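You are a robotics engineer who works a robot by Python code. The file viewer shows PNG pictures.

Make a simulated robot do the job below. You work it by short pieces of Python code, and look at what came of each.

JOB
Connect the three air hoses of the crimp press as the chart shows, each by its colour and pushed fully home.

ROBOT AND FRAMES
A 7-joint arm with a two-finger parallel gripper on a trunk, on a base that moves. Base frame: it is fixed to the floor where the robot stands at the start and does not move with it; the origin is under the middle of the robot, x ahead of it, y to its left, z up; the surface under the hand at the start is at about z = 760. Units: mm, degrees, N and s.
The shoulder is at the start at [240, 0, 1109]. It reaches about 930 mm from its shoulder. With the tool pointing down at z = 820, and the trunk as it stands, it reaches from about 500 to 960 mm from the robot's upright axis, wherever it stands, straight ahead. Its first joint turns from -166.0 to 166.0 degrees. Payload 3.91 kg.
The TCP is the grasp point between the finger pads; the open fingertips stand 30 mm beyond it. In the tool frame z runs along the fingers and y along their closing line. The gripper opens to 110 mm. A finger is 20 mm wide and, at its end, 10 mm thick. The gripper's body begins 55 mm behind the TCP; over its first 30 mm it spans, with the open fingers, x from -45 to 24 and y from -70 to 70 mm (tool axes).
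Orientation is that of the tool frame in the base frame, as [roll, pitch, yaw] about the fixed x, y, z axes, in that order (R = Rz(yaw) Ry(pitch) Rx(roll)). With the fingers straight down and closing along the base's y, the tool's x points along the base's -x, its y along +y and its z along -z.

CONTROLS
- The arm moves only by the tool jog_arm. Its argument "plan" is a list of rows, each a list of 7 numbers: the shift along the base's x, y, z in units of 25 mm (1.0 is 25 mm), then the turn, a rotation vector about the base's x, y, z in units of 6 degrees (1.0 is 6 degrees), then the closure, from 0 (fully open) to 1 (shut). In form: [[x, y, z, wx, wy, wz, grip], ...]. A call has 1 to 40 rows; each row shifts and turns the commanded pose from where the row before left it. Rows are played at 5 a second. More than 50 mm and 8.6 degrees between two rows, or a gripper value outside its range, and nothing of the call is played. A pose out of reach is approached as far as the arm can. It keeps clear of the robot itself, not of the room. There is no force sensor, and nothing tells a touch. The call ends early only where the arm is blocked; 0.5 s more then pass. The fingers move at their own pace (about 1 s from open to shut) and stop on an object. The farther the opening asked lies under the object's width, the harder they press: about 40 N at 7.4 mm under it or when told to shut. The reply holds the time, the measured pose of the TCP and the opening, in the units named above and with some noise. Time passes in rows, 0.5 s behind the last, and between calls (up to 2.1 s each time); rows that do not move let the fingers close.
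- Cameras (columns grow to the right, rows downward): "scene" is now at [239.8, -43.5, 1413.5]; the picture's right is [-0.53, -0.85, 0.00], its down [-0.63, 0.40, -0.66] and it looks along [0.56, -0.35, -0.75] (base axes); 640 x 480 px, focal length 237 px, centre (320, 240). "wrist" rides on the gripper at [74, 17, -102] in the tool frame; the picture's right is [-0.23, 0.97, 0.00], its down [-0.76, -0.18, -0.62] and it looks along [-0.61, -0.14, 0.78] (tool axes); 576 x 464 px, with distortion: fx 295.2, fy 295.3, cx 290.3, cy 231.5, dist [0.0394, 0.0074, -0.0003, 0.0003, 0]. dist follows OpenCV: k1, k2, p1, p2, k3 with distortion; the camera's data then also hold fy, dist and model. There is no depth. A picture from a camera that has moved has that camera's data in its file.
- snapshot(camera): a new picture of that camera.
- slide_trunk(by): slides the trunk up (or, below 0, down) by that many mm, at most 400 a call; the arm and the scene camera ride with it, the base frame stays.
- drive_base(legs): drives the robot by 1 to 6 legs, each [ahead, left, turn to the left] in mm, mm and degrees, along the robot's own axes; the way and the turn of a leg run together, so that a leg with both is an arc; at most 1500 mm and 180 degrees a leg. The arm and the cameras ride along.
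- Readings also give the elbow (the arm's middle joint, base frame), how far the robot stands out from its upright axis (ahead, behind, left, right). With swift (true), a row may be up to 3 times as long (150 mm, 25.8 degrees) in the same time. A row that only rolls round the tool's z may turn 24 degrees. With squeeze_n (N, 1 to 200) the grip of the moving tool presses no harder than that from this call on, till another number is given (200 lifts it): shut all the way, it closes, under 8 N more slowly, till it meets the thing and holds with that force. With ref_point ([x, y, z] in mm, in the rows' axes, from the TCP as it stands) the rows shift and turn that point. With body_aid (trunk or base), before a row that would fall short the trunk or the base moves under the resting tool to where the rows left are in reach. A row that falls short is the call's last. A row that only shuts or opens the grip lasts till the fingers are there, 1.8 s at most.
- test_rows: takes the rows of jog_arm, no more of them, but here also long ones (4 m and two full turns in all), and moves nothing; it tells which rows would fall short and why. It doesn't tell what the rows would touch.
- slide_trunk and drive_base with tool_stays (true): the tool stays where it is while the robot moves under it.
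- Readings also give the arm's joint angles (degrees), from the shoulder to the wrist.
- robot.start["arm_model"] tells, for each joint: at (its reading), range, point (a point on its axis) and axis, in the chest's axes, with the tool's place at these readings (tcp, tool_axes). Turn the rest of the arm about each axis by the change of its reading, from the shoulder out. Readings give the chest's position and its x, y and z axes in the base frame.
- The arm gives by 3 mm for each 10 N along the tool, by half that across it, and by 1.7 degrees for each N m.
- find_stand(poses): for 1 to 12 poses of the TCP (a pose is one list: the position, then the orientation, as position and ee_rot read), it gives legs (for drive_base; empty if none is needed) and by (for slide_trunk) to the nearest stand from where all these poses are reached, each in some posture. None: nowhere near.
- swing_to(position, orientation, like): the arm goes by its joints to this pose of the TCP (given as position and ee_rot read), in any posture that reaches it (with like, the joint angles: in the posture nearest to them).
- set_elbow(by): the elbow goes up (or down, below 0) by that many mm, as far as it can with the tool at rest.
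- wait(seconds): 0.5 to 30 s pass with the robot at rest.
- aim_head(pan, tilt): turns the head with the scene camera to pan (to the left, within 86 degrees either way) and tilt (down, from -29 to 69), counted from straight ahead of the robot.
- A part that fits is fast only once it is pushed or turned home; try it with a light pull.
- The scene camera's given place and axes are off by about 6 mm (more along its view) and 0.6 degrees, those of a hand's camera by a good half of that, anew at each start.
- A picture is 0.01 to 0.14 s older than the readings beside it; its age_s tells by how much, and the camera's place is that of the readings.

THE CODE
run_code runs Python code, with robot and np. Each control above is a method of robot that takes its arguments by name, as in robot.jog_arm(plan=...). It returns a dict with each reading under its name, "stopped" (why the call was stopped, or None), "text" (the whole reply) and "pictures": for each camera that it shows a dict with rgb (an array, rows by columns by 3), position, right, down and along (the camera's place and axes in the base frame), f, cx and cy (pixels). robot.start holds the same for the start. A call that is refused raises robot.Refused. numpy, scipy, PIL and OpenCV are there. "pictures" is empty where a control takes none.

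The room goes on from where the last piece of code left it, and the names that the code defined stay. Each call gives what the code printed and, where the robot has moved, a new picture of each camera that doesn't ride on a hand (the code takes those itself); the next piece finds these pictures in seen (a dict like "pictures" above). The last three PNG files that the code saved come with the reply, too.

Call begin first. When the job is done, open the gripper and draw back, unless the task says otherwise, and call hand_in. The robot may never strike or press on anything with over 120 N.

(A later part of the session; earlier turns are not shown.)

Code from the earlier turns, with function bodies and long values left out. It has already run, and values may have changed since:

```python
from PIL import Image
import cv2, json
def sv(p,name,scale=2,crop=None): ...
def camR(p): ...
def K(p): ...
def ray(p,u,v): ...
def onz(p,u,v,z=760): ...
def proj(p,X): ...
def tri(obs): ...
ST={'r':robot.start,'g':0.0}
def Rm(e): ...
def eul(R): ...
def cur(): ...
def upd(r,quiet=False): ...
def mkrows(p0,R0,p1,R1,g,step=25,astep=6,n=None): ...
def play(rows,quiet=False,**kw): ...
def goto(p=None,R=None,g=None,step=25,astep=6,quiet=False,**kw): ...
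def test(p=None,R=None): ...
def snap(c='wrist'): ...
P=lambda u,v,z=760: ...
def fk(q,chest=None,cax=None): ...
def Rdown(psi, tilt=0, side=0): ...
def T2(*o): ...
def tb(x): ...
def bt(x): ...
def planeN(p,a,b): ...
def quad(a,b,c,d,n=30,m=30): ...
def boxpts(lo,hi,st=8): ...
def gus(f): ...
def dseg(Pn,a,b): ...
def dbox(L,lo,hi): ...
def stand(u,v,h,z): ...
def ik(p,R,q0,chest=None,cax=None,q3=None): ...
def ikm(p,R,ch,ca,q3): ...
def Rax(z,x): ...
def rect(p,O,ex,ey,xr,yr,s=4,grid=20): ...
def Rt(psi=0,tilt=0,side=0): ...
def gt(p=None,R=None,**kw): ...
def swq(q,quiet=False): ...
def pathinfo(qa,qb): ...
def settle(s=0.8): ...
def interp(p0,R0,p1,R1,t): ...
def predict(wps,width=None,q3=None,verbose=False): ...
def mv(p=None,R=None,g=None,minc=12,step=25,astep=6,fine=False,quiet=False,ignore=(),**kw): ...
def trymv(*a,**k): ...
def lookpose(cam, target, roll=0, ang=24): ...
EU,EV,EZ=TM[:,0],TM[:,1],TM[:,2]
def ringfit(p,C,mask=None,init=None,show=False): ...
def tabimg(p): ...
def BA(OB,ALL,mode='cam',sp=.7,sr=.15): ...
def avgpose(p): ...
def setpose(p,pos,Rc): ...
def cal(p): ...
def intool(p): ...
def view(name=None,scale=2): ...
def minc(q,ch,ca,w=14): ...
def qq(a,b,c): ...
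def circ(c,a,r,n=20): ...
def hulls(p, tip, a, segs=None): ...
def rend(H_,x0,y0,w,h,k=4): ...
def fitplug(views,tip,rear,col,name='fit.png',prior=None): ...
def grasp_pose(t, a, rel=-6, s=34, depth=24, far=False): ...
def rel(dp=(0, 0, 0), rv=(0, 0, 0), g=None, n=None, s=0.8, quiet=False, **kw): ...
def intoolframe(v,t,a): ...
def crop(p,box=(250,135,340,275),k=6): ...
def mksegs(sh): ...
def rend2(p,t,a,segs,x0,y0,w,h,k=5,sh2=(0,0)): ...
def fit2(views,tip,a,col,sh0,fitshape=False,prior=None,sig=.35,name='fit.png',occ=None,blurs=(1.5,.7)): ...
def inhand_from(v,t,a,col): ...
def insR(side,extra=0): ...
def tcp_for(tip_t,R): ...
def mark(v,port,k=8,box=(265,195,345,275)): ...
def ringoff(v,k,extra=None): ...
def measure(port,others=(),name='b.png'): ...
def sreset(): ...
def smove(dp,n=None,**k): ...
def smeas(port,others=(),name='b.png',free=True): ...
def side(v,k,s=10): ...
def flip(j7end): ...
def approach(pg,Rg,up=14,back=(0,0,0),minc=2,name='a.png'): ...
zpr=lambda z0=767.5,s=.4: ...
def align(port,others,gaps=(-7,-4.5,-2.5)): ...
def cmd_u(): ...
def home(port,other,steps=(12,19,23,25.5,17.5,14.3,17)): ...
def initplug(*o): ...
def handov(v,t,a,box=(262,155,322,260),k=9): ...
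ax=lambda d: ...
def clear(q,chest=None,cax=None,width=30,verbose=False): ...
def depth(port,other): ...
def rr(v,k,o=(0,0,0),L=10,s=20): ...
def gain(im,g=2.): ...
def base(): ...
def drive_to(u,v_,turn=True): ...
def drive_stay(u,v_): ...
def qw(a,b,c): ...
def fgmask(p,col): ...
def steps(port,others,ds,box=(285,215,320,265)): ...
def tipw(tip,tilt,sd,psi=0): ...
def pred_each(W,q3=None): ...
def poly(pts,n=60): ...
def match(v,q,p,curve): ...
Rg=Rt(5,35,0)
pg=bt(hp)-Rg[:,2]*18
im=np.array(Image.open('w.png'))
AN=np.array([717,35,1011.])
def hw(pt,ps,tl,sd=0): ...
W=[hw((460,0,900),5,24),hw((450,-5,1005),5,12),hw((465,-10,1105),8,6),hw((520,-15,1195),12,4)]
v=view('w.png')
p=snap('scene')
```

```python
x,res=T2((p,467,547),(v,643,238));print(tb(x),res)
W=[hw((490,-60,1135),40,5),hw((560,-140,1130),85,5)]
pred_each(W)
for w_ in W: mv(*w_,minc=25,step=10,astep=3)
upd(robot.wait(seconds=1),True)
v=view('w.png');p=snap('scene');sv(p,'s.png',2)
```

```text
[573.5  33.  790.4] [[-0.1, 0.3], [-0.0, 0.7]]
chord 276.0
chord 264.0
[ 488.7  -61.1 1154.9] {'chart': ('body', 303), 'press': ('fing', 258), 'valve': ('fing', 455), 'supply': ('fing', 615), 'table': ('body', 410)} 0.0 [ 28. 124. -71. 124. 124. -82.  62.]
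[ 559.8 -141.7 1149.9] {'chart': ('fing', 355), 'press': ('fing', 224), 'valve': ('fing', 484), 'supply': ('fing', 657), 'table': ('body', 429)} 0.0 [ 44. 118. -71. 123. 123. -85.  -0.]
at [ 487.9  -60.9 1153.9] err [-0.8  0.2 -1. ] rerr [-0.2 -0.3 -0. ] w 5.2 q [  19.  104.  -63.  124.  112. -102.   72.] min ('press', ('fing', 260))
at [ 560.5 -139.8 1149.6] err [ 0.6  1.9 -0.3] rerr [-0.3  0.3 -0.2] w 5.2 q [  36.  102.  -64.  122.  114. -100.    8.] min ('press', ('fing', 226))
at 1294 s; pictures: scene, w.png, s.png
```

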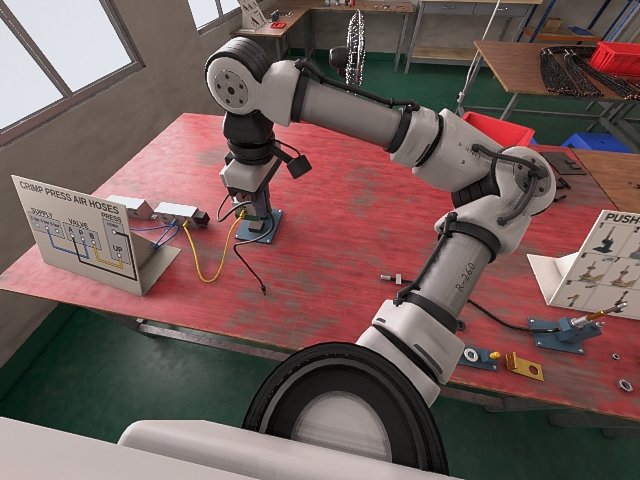

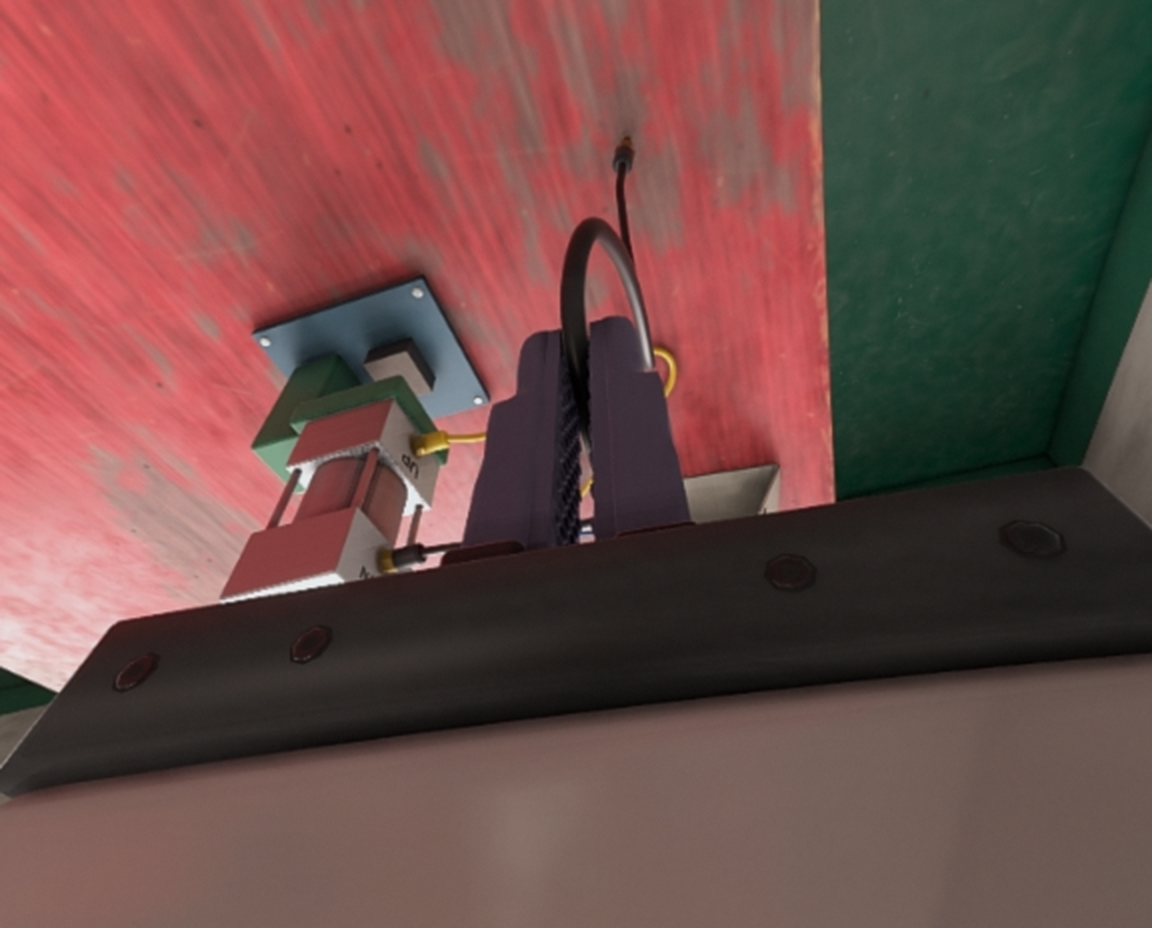

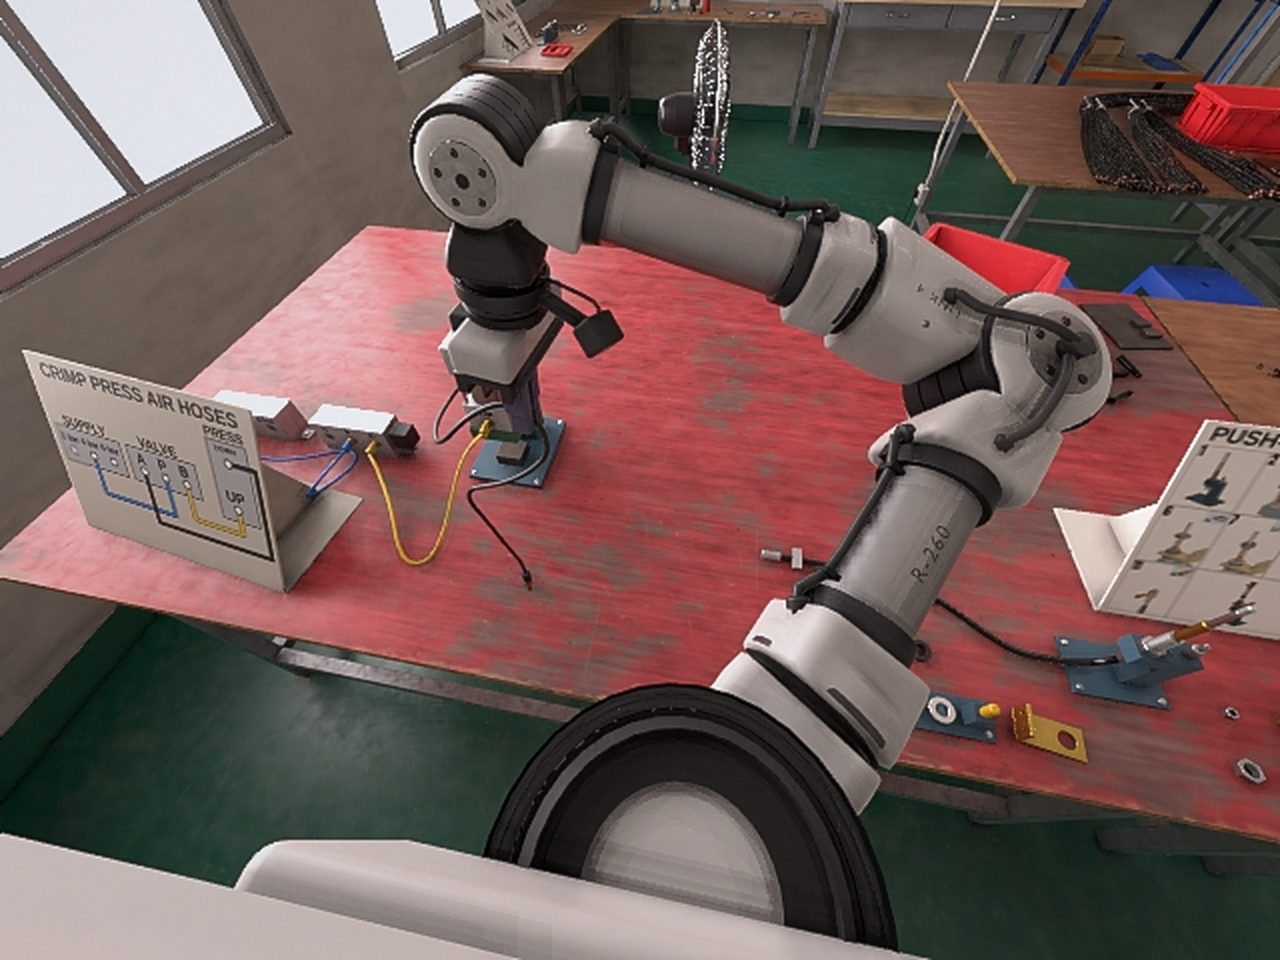

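```python
x,res=T2((p,527,578),(v,623,157));print(tb(x),res)
W=[hw((600,-165,1090),100,18),hw((675,-225,985),112,27),hw((725,-240,890),118,33),hw((740,-222,815),120,35)]
pred_each(W,-105)
for w_ in W[:2]:
    mv(*w_,minc=25,step=10,astep=3)
    r=robot.set_elbow(by=70);upd(r,True);settle()
v=view('w.png');p=snap('scene');sv(p,'s.png',4,(170,150,410,380))
```

```text
[538.3 -81.4 796.4] [[-0.3, -0.1], [-0.2, -0.7]]
chord 245.0
chord 265.0
chord 301.0
chord 324.0
[ 601.1 -171.1 1109. ] {'chart': ('fing', 417), 'press': ('fing', 200), 'valve': ('fing', 477), 'supply': ('fing', 691), 'table': ('body', 363)} 0.0 [ 55. 124. -83. 123. 133. -63. -37.]
[ 678.4 -233.4 1002.8] {'chart': ('fing', 431), 'press': ('body', 194), 'valve': ('fing', 462), 'supply': ('fing', 692), 'table': ('body', 239)} 0.0 [  52.  115. -105.  110.  138.  -58.  -74.]
[ 730.1 -249.6  906.8] {'chart': ('fing', 491), 'press': ('body', 205), 'valve': ('fing', 448), 'supply': ('fing', 702), 'table': ('body', 131)} 0.0 [  48.   93. -105.   93.  127.  -68.  -84.]
[ 745.7 -231.9  831.4] {'chart': ('fing', 489), 'press': ('fing', 172), 'valve': ('fing', 424), 'supply': ('fing', 683), 'table': ('body', 51)} 0.0 [  44.   82. -105.   84.  120.  -70.  -89.]
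at [ 602.6 -171.7 1108.7] err [ 1.6 -0.6 -0.3] rerr [-0.2 -0.4 -0.3] w 5.2 q [ 44.  87. -64. 123. 108. -96. -17.] min ('press', ('fing', 203))
at [ 677.3 -232.3 1001.7] err [-1.1  1.1 -1.1] rerr [-0.1  0.   0.1] w 5.2 q [ 54.  84. -81. 110. 110. -85. -55.] min ('press', ('body', 202))
at 1305 s; pictures: scene, w.png, s.png
```

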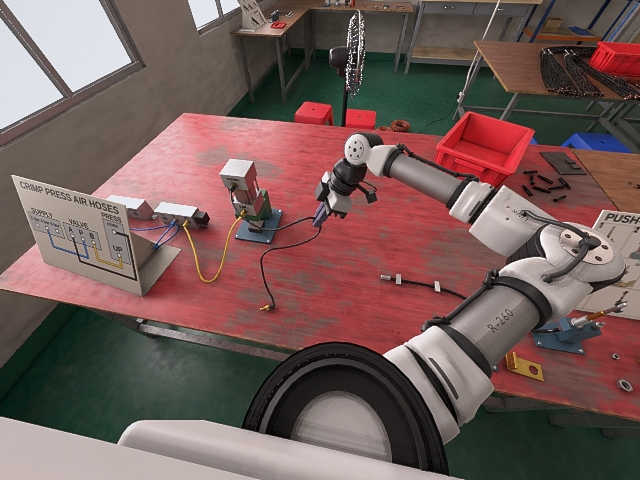

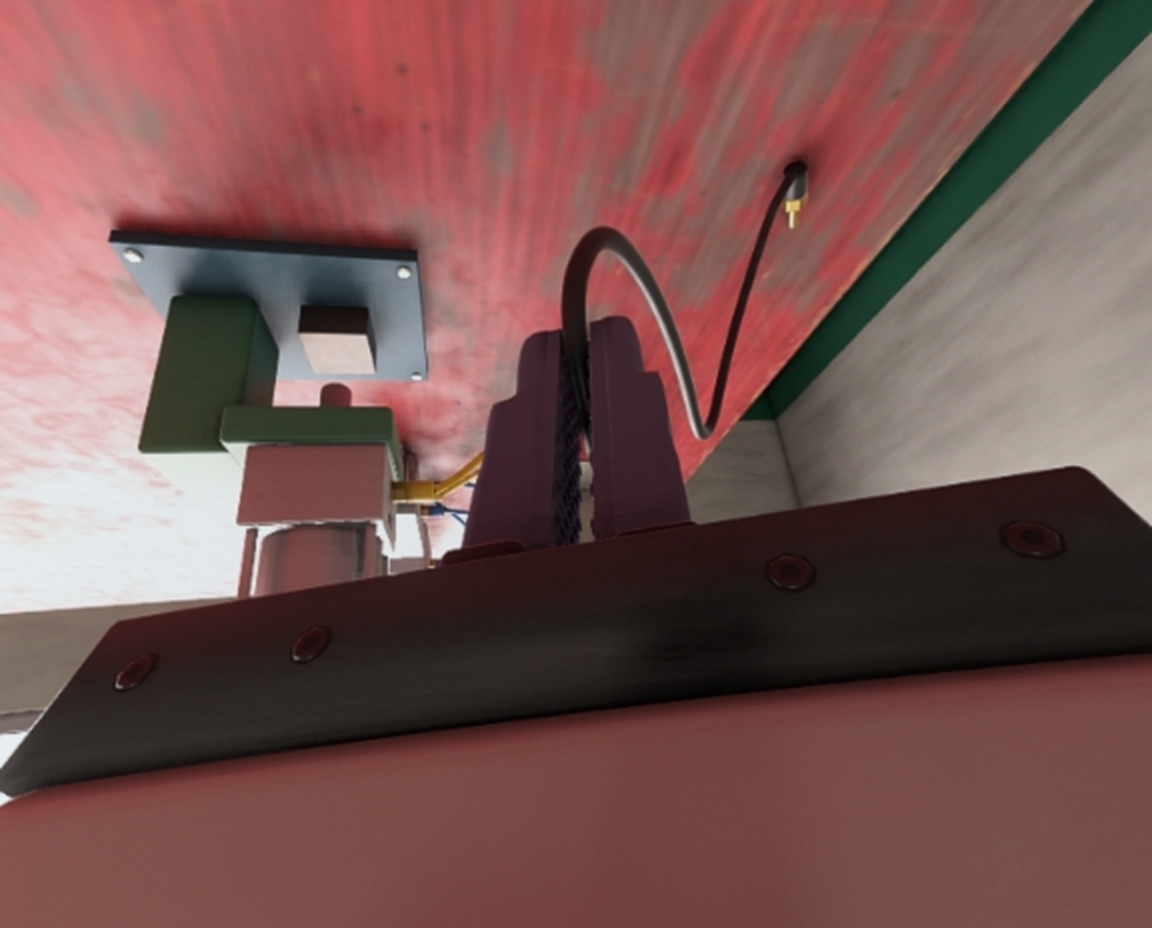

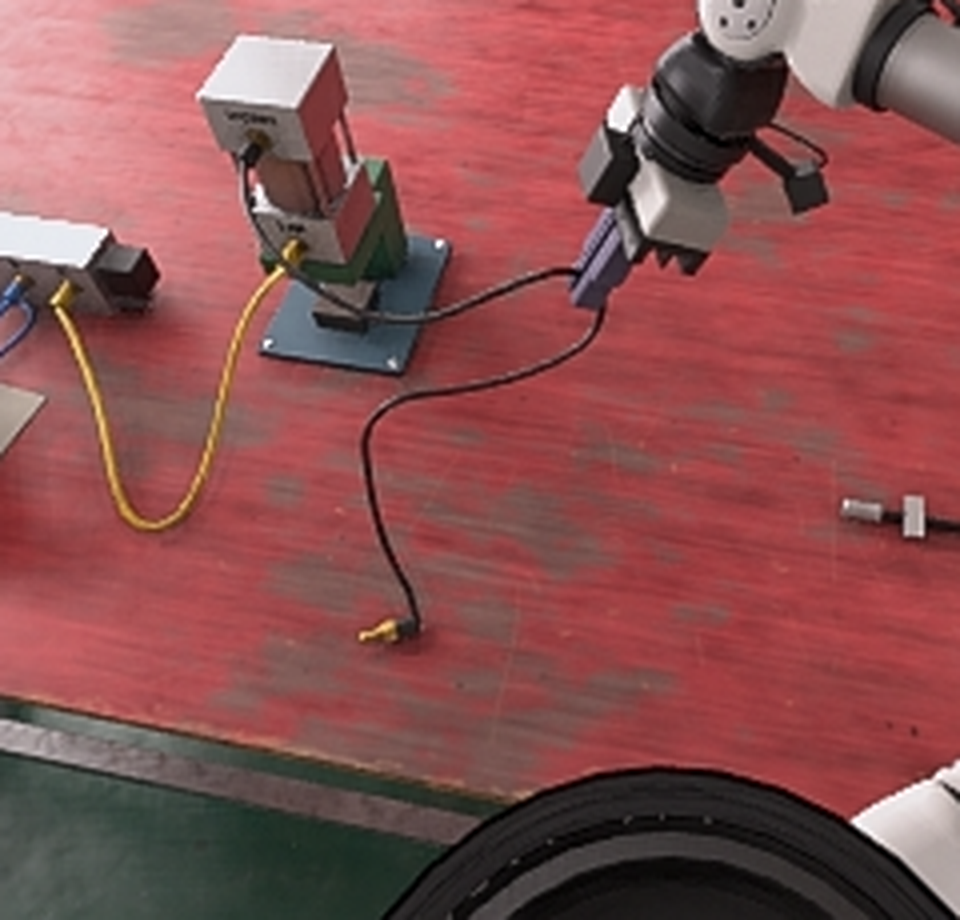

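```python
r=robot.set_elbow(by=50);upd(r,True);settle()
mv(*hw((765,-235,900),125,30),minc=25,step=8,astep=3)
p=snap('scene');sv(p,'s0.png',4,(170,150,410,380))
r=robot.set_elbow(by=50);upd(r,True);settle()
mv(*hw((795,-205,820),132,33),minc=25,step=8,astep=3)
v=view('w.png');p=snap('scene');sv(p,'s.png',4,(170,150,410,380))
```

```text
chord 296.0
at [ 770.  -245.7  918.6] err [-0.8 -2.5  1.3] rerr [-0.2  0.1 -0.1] w 5.2 q [  42.   90. -100.   82.  122.  -78.  -90.] min ('table', ('body', 148))
chord 316.0
at [ 801.3 -211.1  836.1] err [-0.9  2.  -0.7] rerr [-0.1 -0.2  0. ] w 5.2 q [  28.   87. -112.   62.  132.  -76. -108.] min ('table', ('body', 59))
at 1319 s; pictures: scene, s0.png, w.png, s.png
```

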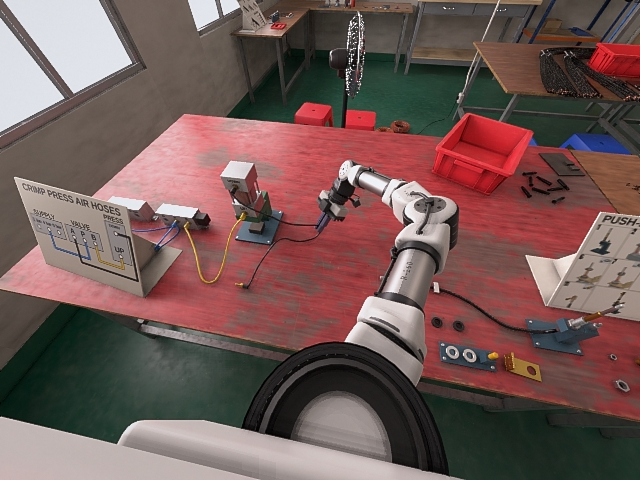

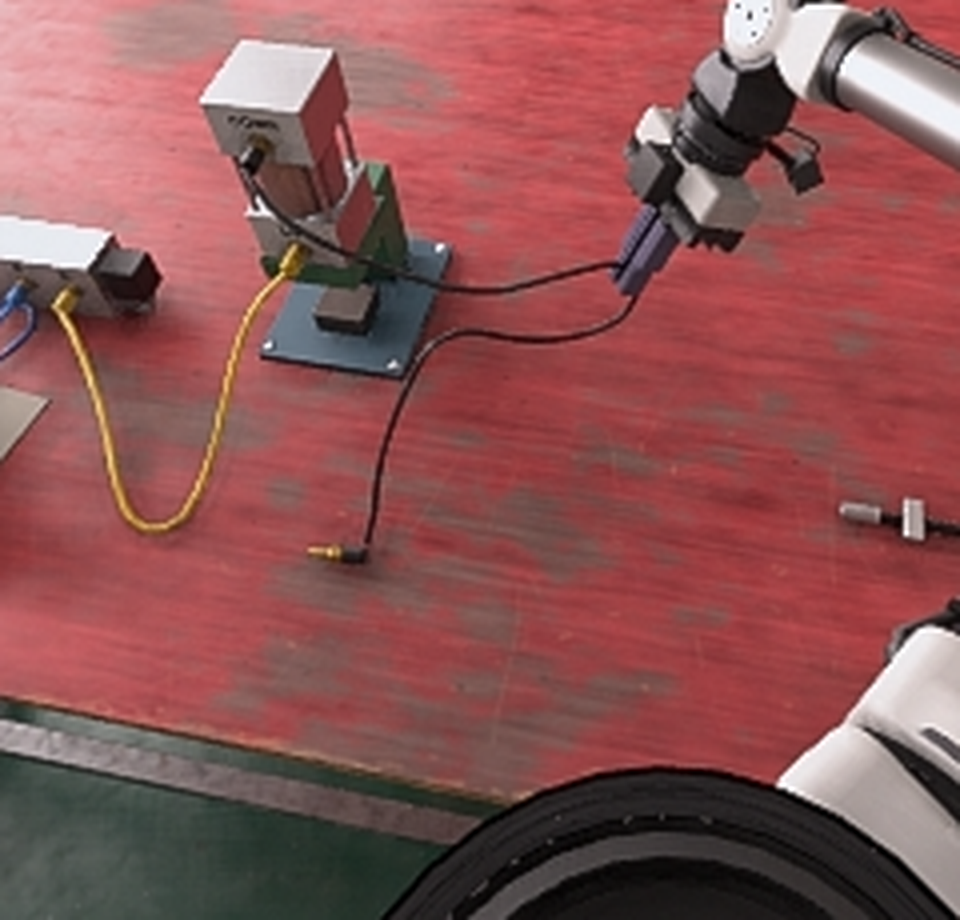

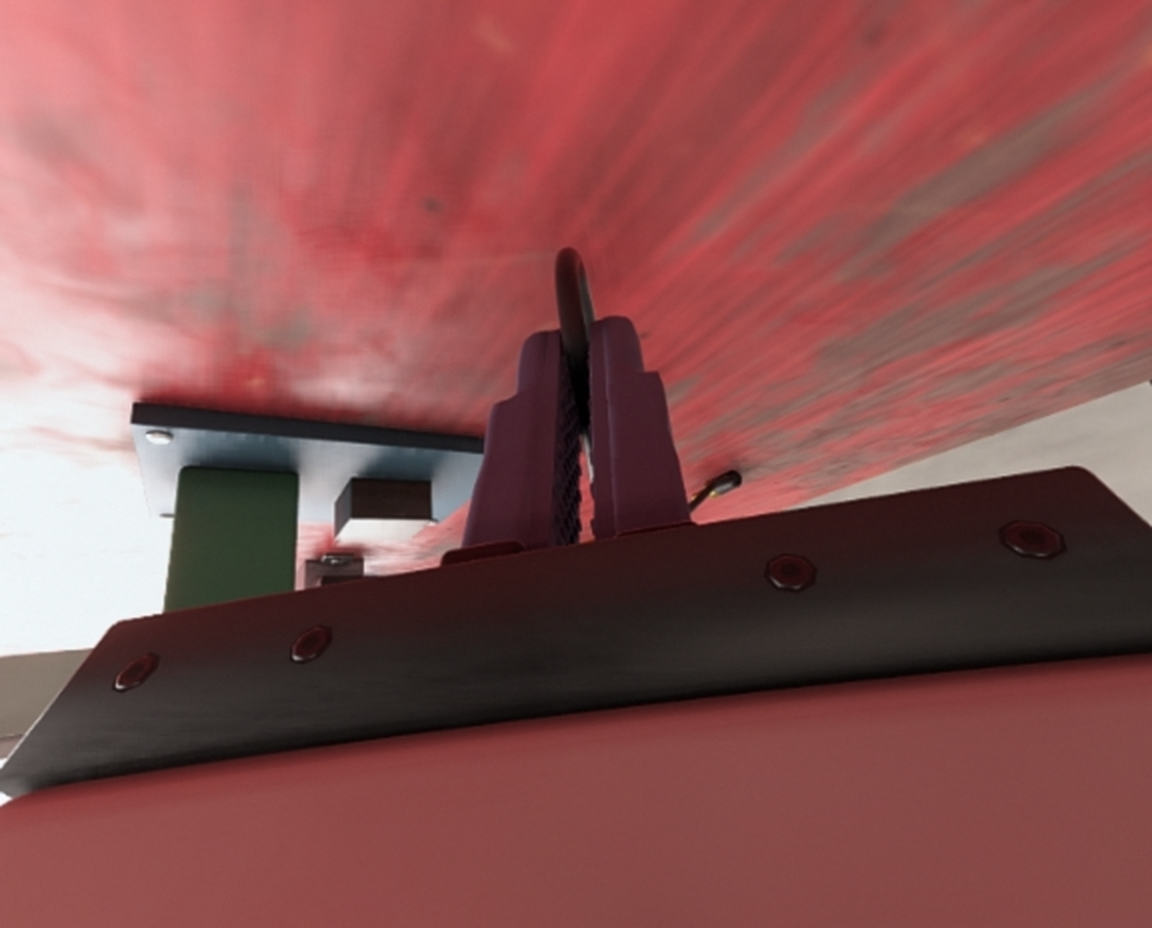

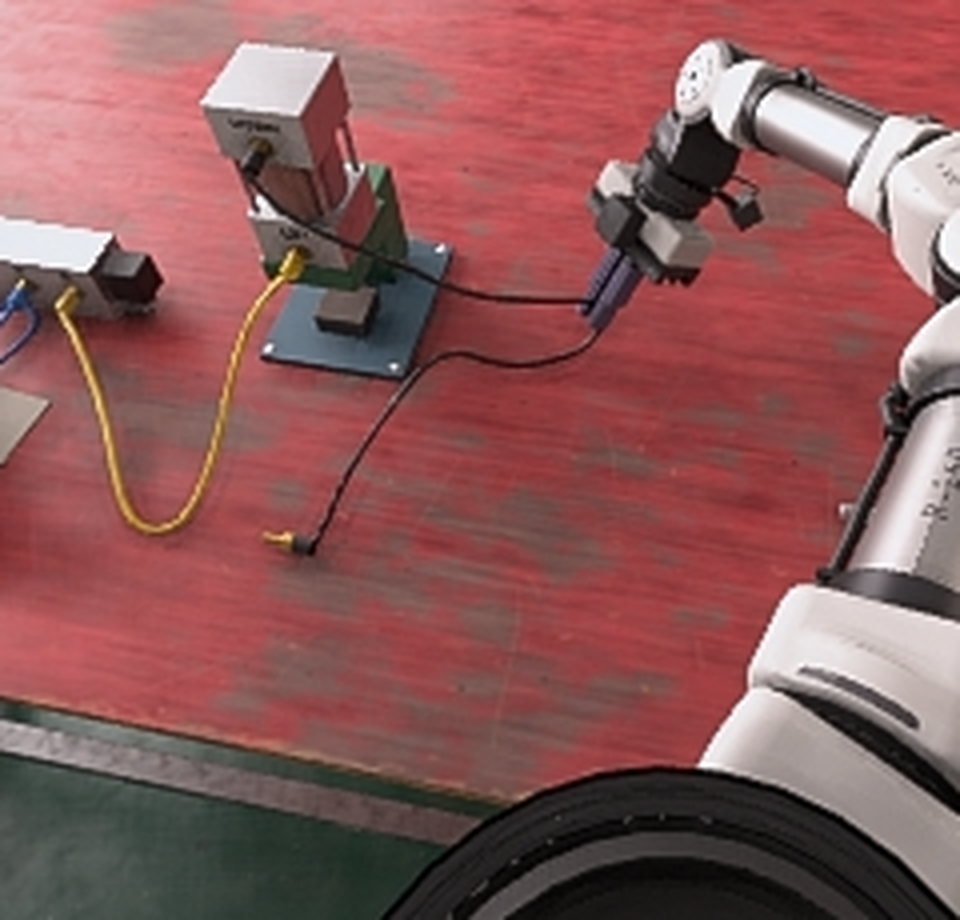

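```python
mv(*hw((775,-220,812),128,33),minc=25,step=6,astep=3)
rel(g=.62,n=3,squeeze_n=200)
a0,R=cur();mv(tb(a0-R[:,2]*80),minc=25,step=10)
upd(robot.wait(seconds=1.5),True)
v=view('w.png');p=snap('scene');sv(p,'s.png',4,(170,150,410,380))
```

```text
chord 329.0
at [ 782.5 -227.7  830.1] err [0.8 0.9 1.3] rerr [ 0.4 -0.   0. ] w 5.2 q [  33.   87. -113.   70.  131.  -72. -103.] min ('table', ('body', 52))
at [ 782.2 -230.4  828.3] w 42.1 stop None q [  34.   87. -113.   70.  131.  -72. -104.] min ('table', ('body', 51))
at [ 807.5 -263.6  898.3] err [-1.5  1.5  3.1] rerr [0. 0. 0.] w 42.1 q [  35.   92. -110.   66.  134.  -80. -106.] min ('table', ('body', 121))
at 1328 s; pictures: scene, w.png, s.png
```

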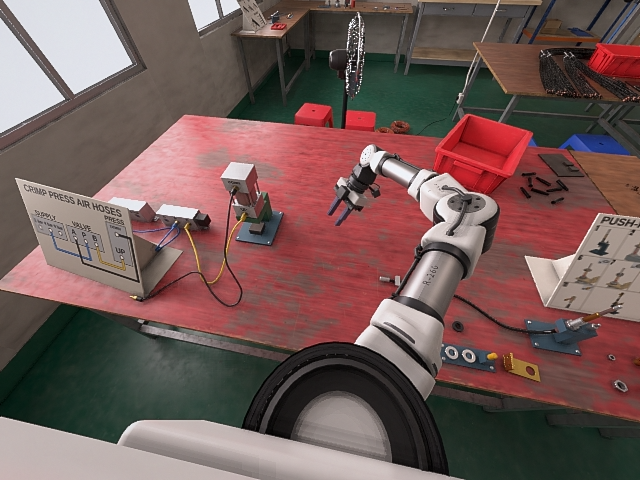

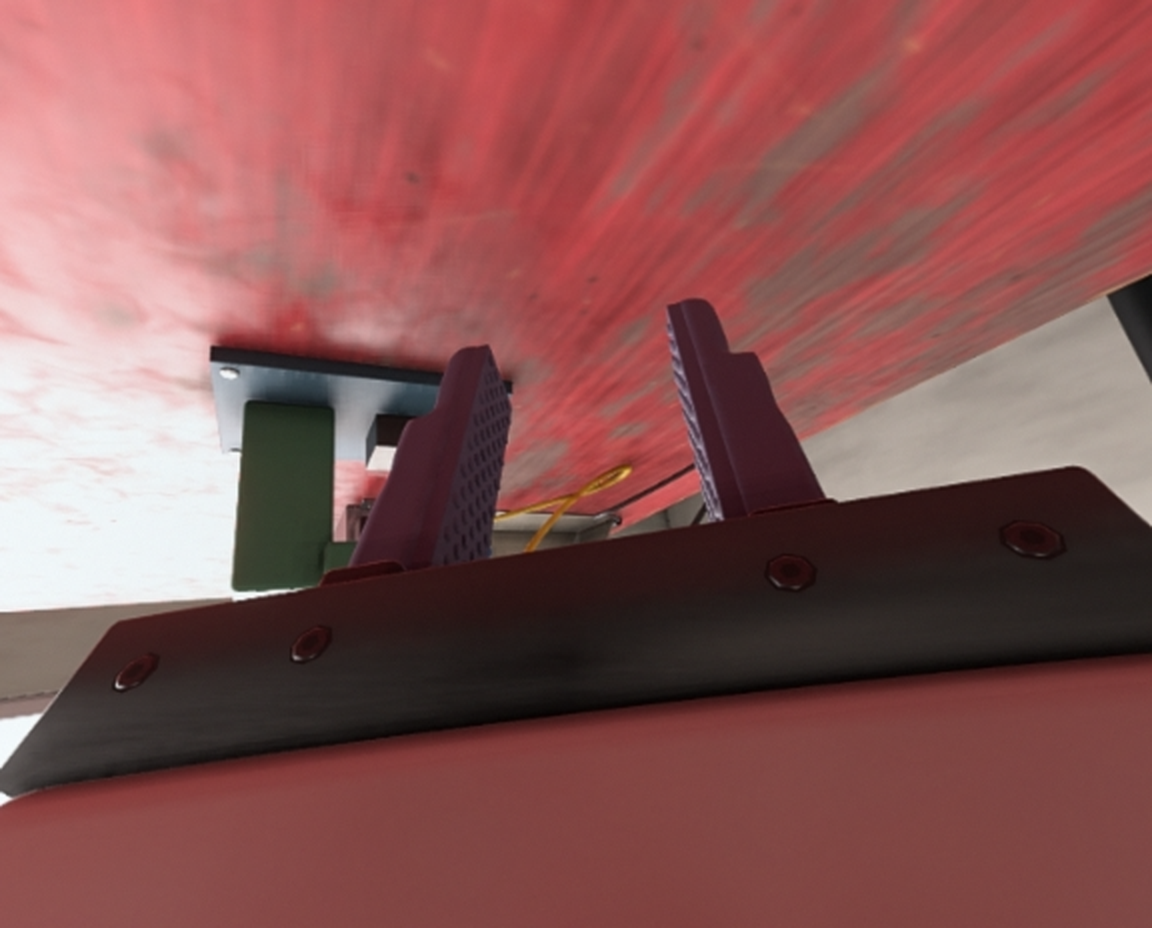

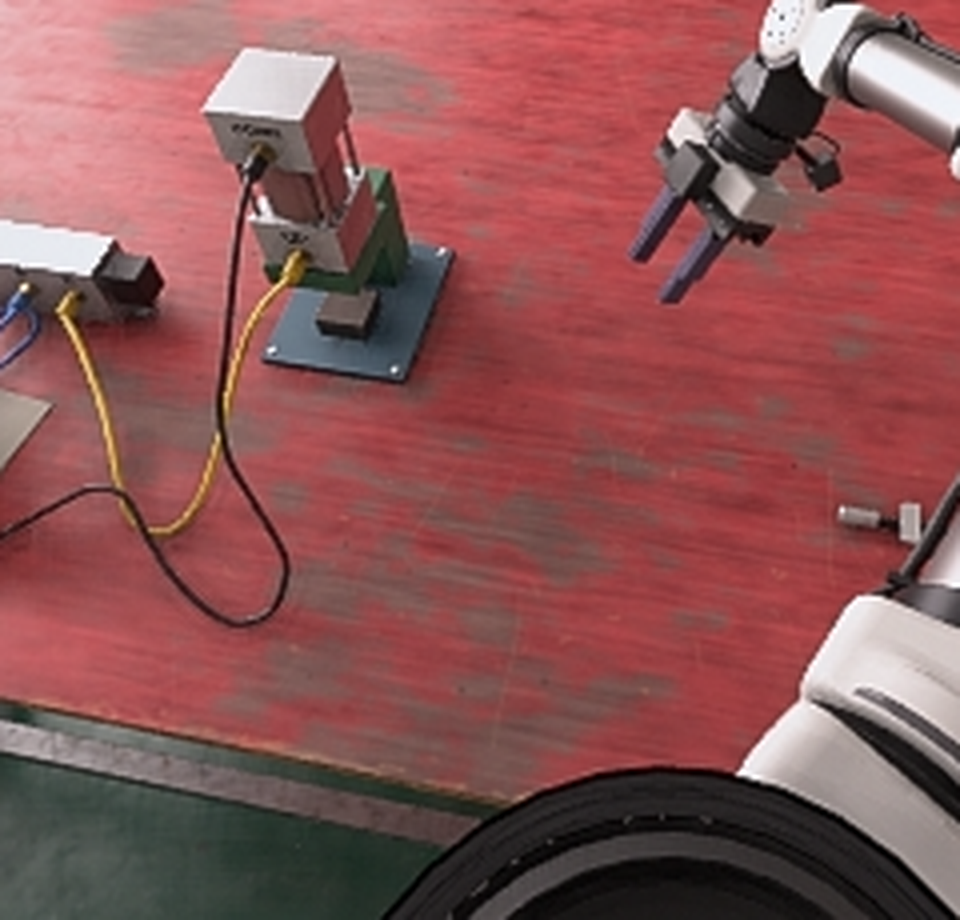

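```python
upd(robot.aim_head(pan=25,tilt=52),True);p=snap('scene');sv(p,'s.png',2)
Image.fromarray(rect(p,bt([0,0,763]),-EV,-EU,(-450,100),(-750,-350),2,50)).save('a.png')
for c in ([455,293,760],[500,709,760],[603,273,1023],[650,690,1023],[647,274,760]): print(proj(p,bt(np.array(c,float)))[0]*2)
```

```text
[392.1 527.2]
[254.  434.8]
[401.8 360.9]
[241.3 280.5]
[470.2 456.4]
at 1329 s; pictures: scene, s.png, a.png
```

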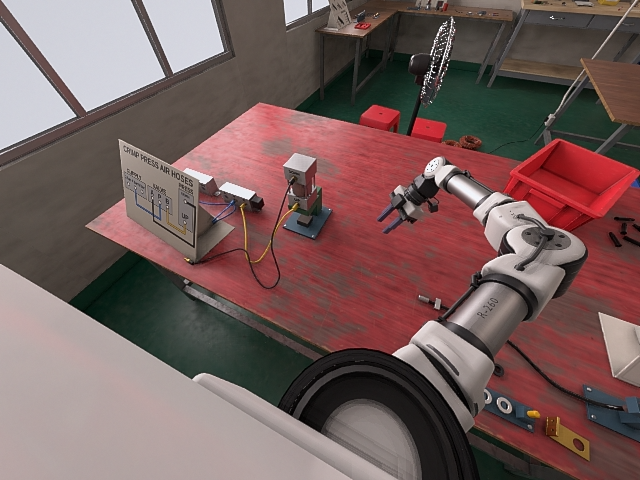

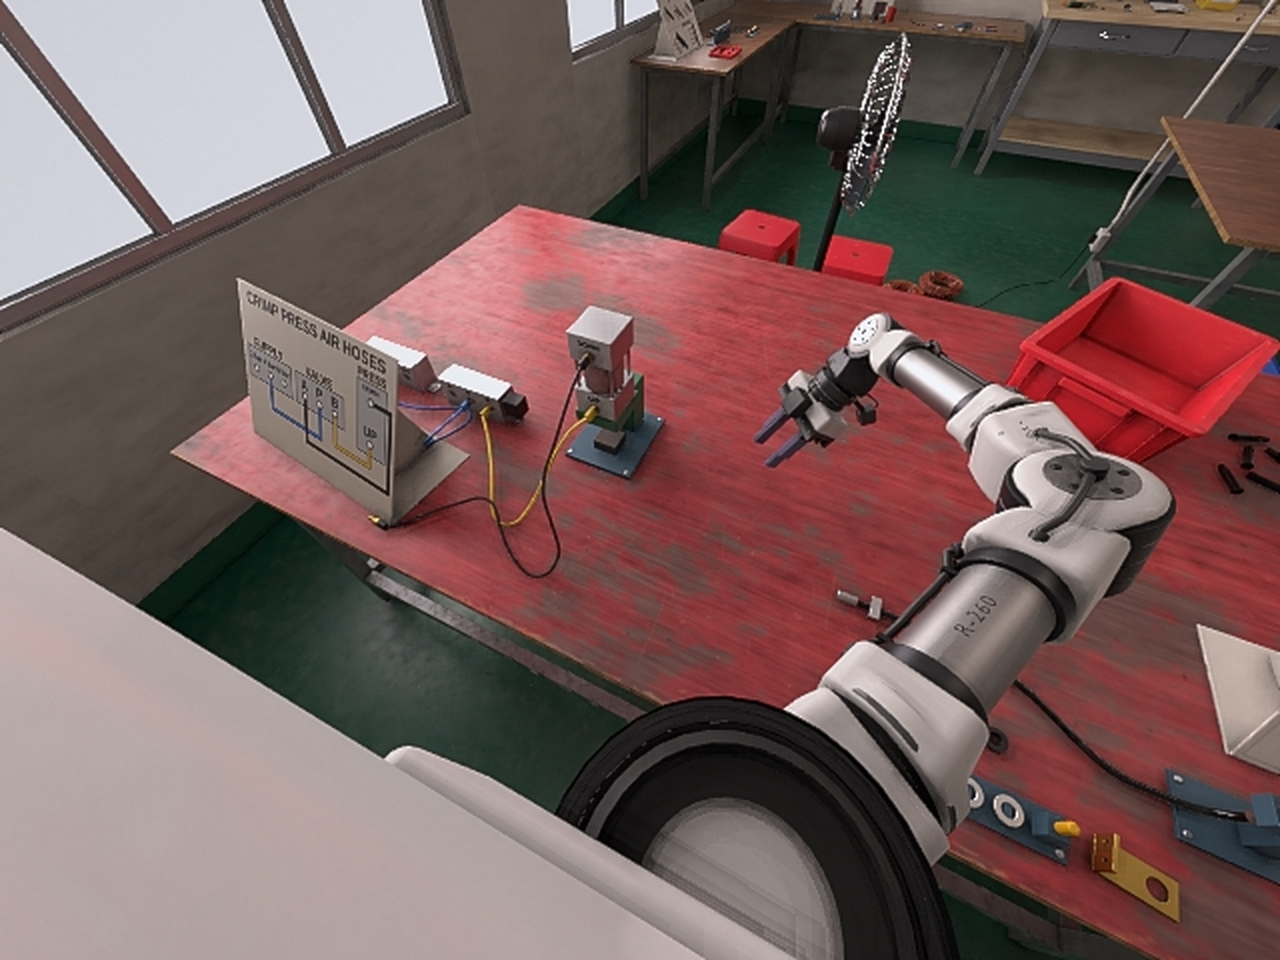

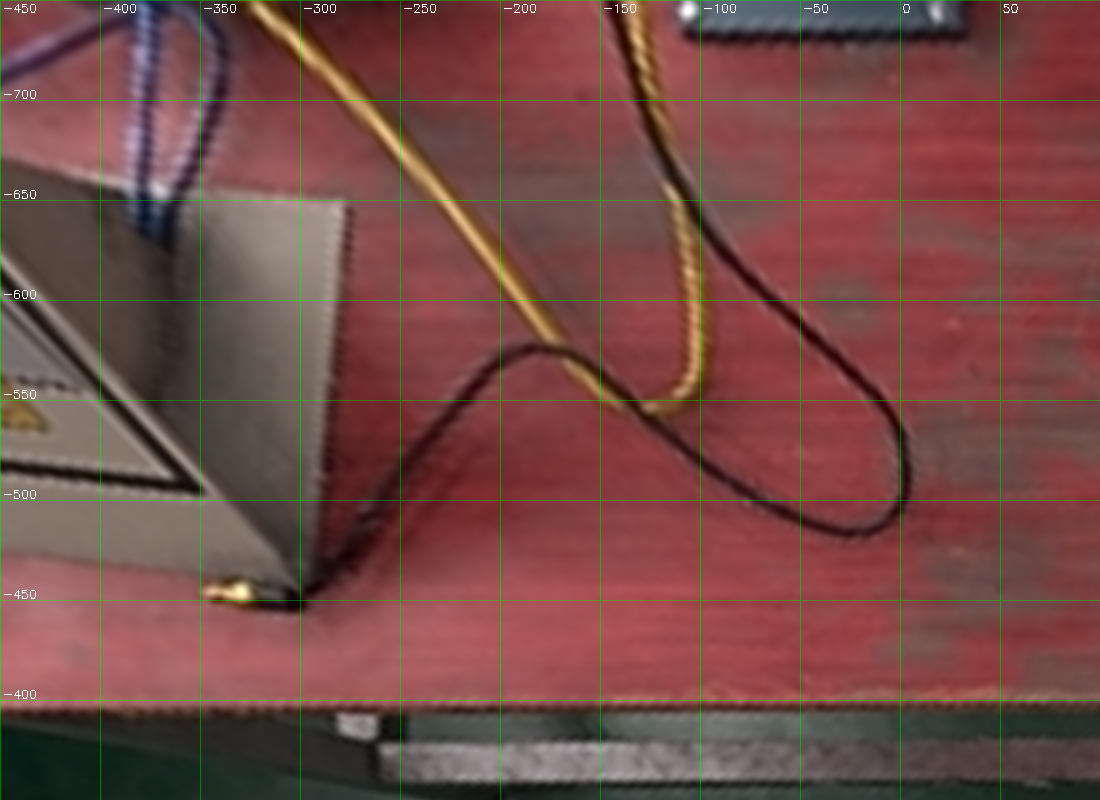

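```python
W=[(np.array([640,-180,1000.]),Rt(90,15,0)),(np.array([500,30,960.]),Rt(70,8,0))]
pred_each(W)
for w_ in W: mv(*w_,g=.7,minc=30,step=15,astep=4)
v=view('w.png');p=snap('scene');sv(p,'s.png',2)
```

```text
[ 640. -180. 1000.] {'chart': ('body', 424), 'press': ('body', 161), 'valve': ('fing', 425), 'supply': ('fing', 665), 'table': ('body', 129)} 0.0 [  45.  124. -106.  122.  122.  -47.  -28.]
[500.  30. 960.] {'chart': ('body', 222), 'press': ('body', 123), 'valve': ('fing', 316), 'supply': ('body', 506), 'table': ('body', 233)} 0.0 [   5.  114. -106.  121.   98.  -59.   44.]
at [ 642.  -180.1  995.9] err [ 2.  -0.1 -4.1] rerr [-0.4  0.2  0.2] w 33.2 q [ 48. 109. -95. 122. 109. -62. -20.] min ('press', ('body', 159))
at [498.6  28.7 961.2] err [-1.4 -1.3  1.2] rerr [0.5 0.  0. ] w 33.2 q [   8.  108. -100.  122.   94.  -66.   45.] min ('press', ('body', 171))
at 1338 s; pictures: scene, w.png, s.png
```

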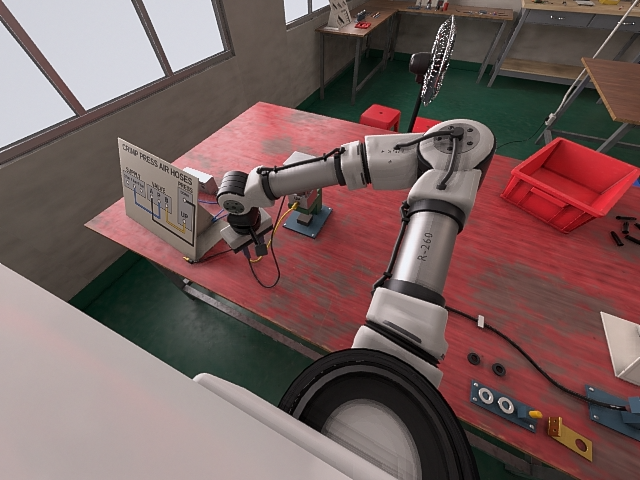

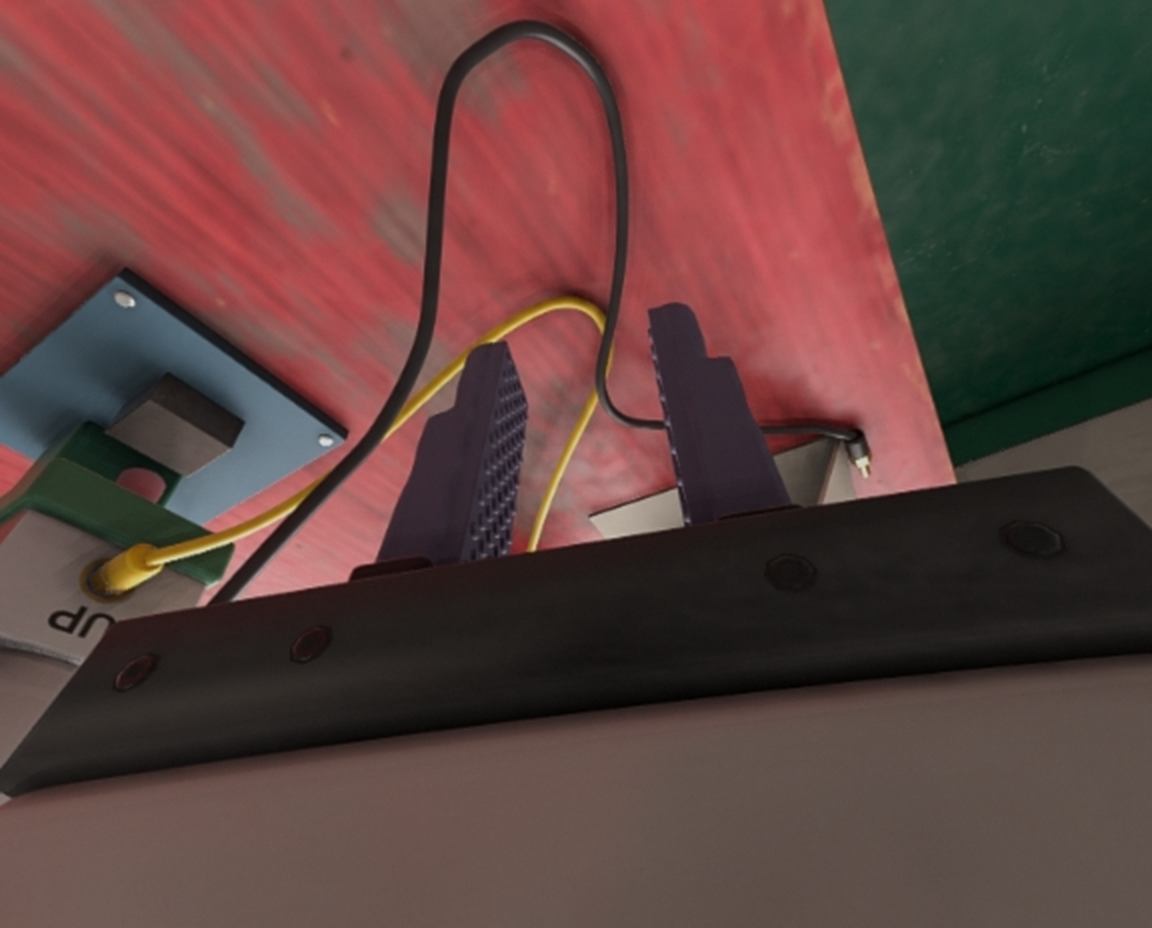

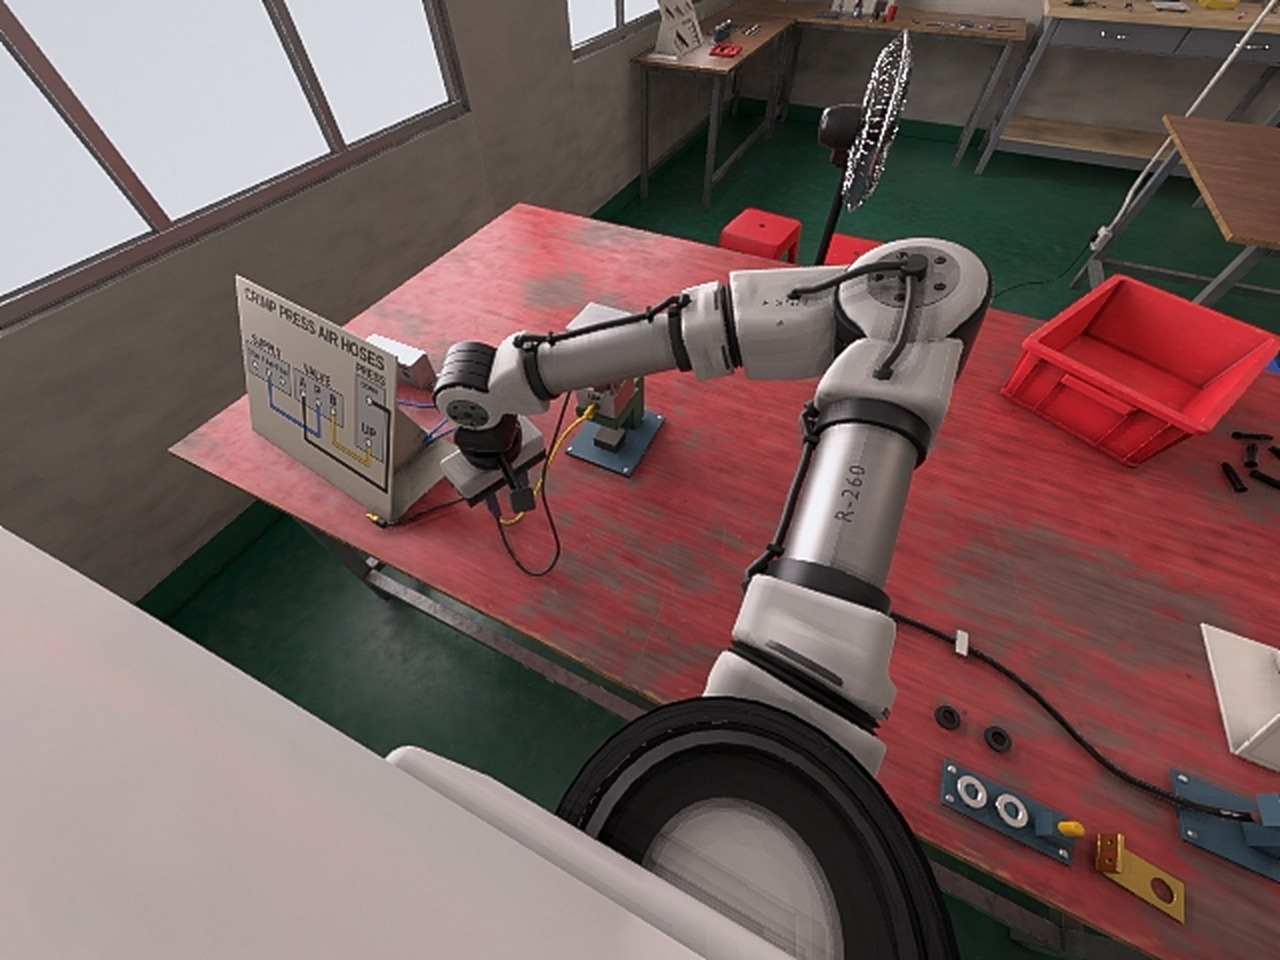

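```python
vA=v
mv([420,60,950],Rt(60,14,0),minc=30)
vB=view('w.png')
```

```text
at [422.3  61.8 950. ] err [ 2.3  1.8 -0. ] rerr [-0.4 -0.  -0.2] w 33.2 q [  -4.  108. -102.  128.   84.  -66.   75.] min ('table', ('body', 212))
at 1340 s; pictures: scene, w.png
```

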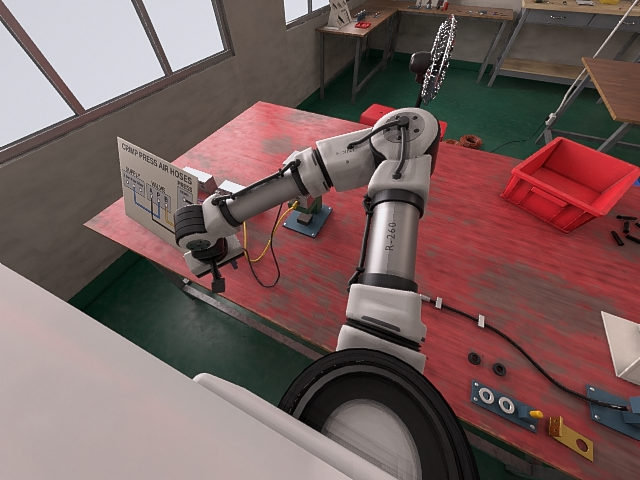

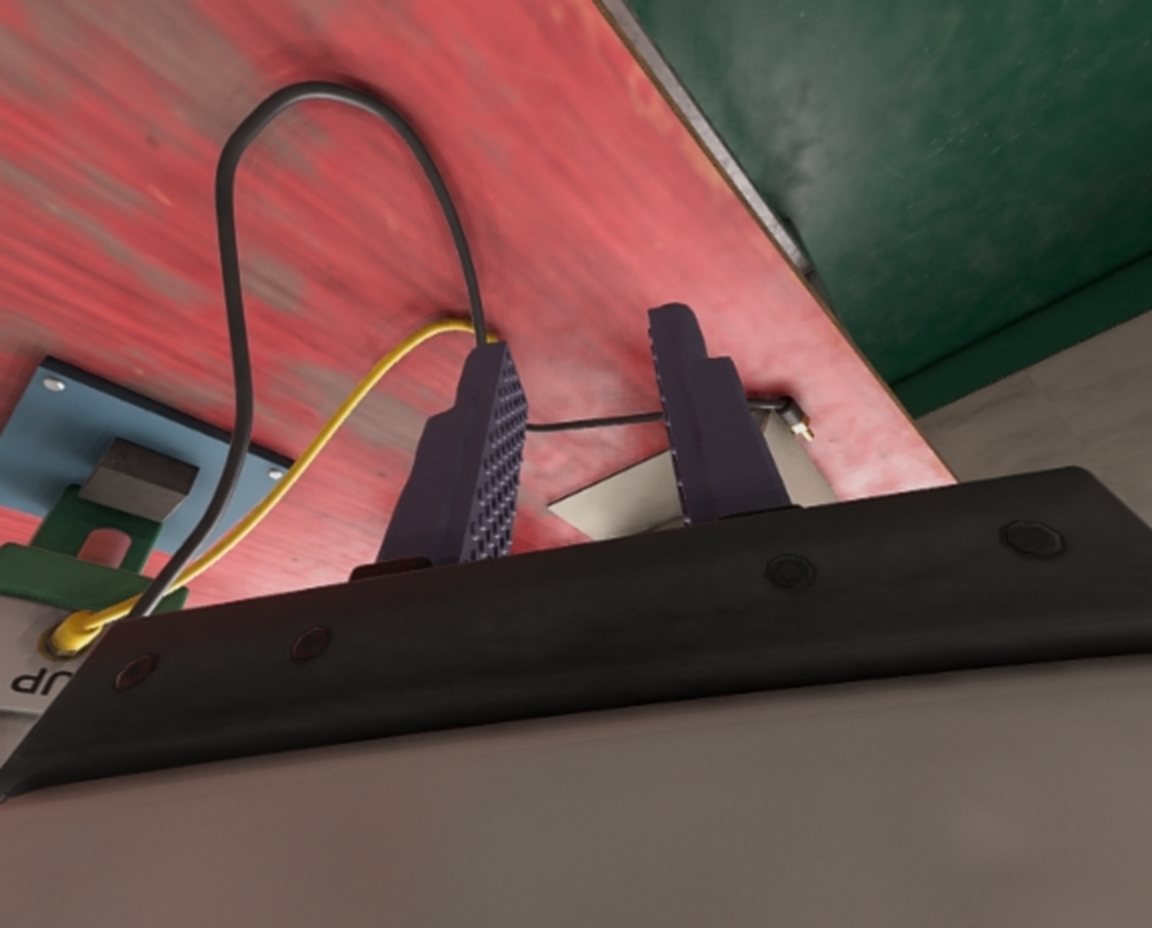

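```python
cB=poly([(232,155),(262,115),(310,90),(360,100),(405,132),(440,185),(463,250),(476,310),(482,342)],250)
for q in [(470,55),(530,28),(580,55),(607,95),(620,160),(622,230),(615,300)]: print(q,match(vA,q,vB,cB))
cB2=poly([(528,428),(600,422),(660,416)],100)
for q in [(630,422),(660,426)]: print(q,match(vA,q,vB,cB2))
print(tb(T2((vA,856,438),(vB,787,405))[0]),tb(T2((vA,866,476),(vB,811,440))[0]))
cD=poly([(232,155),(225,200),(234,290),(244,400),(236,460),(205,530),(145,605)],250)
for q in [(445,100),(436,200),(428,320),(395,400),(330,485)]: print('D',q,match(vA,q,vB,cD))
```

```text
(470, 55) (np.float64(0.0), array([514.4, -12.6, 786.5]))
(530, 28) (np.float64(0.0), array([486.3, -11.9, 822. ]))
(580, 55) (np.float64(0.5), array([481.6,  13.1, 770.3]))
(607, 95) (np.float64(0.30000000000000004), array([479.7,  30.7, 770.2]))
(620, 160) (np.float64(0.0), array([487.4,  54.4, 773.2]))
(622, 230) (np.float64(0.2), array([500.8,  77.8, 783.1]))
(615, 300) (np.float64(0.2), array([519.8, 102.1, 792.4]))
(630, 422) (np.float64(0.0), array([556.3, 183. , 786.9]))
(660, 426) (np.float64(0.0), array([545.9, 205.4, 777.3]))
[444.3 294.1 773.1] [448.5 334.8 775.8]
D (445, 100) (np.float64(0.5), array([526.2,  -9.9, 807.1]))
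D (436, 200) (np.float64(0.5), array([542. ,   7. , 835.2]))
D (428, 320) (np.float64(0.5), array([559.6,  27.7, 869.6]))
D (395, 400) (np.float64(0.30000000000000004), array([578.5,  35.9, 892.5]))
D (330, 485) (np.float64(0.2), array([600.4,  35.4, 920.8]))
at 1340 s; pictures: none, as the robot has not moved
```

```python
hp=np.array([500.,77,782]);Rg=Rt(57,0,-12);pg=bt(hp)-Rg[:,2]*19
W=[(tb(pg-Rg[:,2]*55),Rg),(tb(pg),Rg)];pred_each(W)
mv(*W[0],g=.72,minc=30,step=12)
v=view('w.png');im=np.array(Image.open('w.png'))
for pt in ([487.4,54.4,773],[500.8,77.8,783],[519.8,102,792]):
    c=proj(v,bt(np.array(pt)))[0]*2+.5;cv2.circle(im,tuple(np.round(c).astype(int)),5,(0,255,0),1)
Image.fromarray(im).save('w.png')
```

```text
[487.1  85.4 854.4] {'chart': ('body', 142), 'press': ('fore', 164), 'valve': ('body', 262), 'supply': ('body', 432), 'table': ('body', 126)} 0.0 [ -11.   85. -102.  105.   76.  -91.   61.]
[496.7  79.2 800.6] {'chart': ('body', 140), 'press': ('fore', 162), 'valve': ('body', 241), 'supply': ('body', 425), 'table': ('body', 73)} 0.0 [  -9.   75. -102.  102.   66.  -92.   58.]
at [486.2  85.7 856.5] err [-0.9  0.3  2.1] rerr [ 0.2 -0.  -0.1] w 31.3 q [ -16.  101. -115.  105.   88.  -74.   64.] min ('table', ('body', 127))
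at 1344 s; pictures: scene, w.png
```

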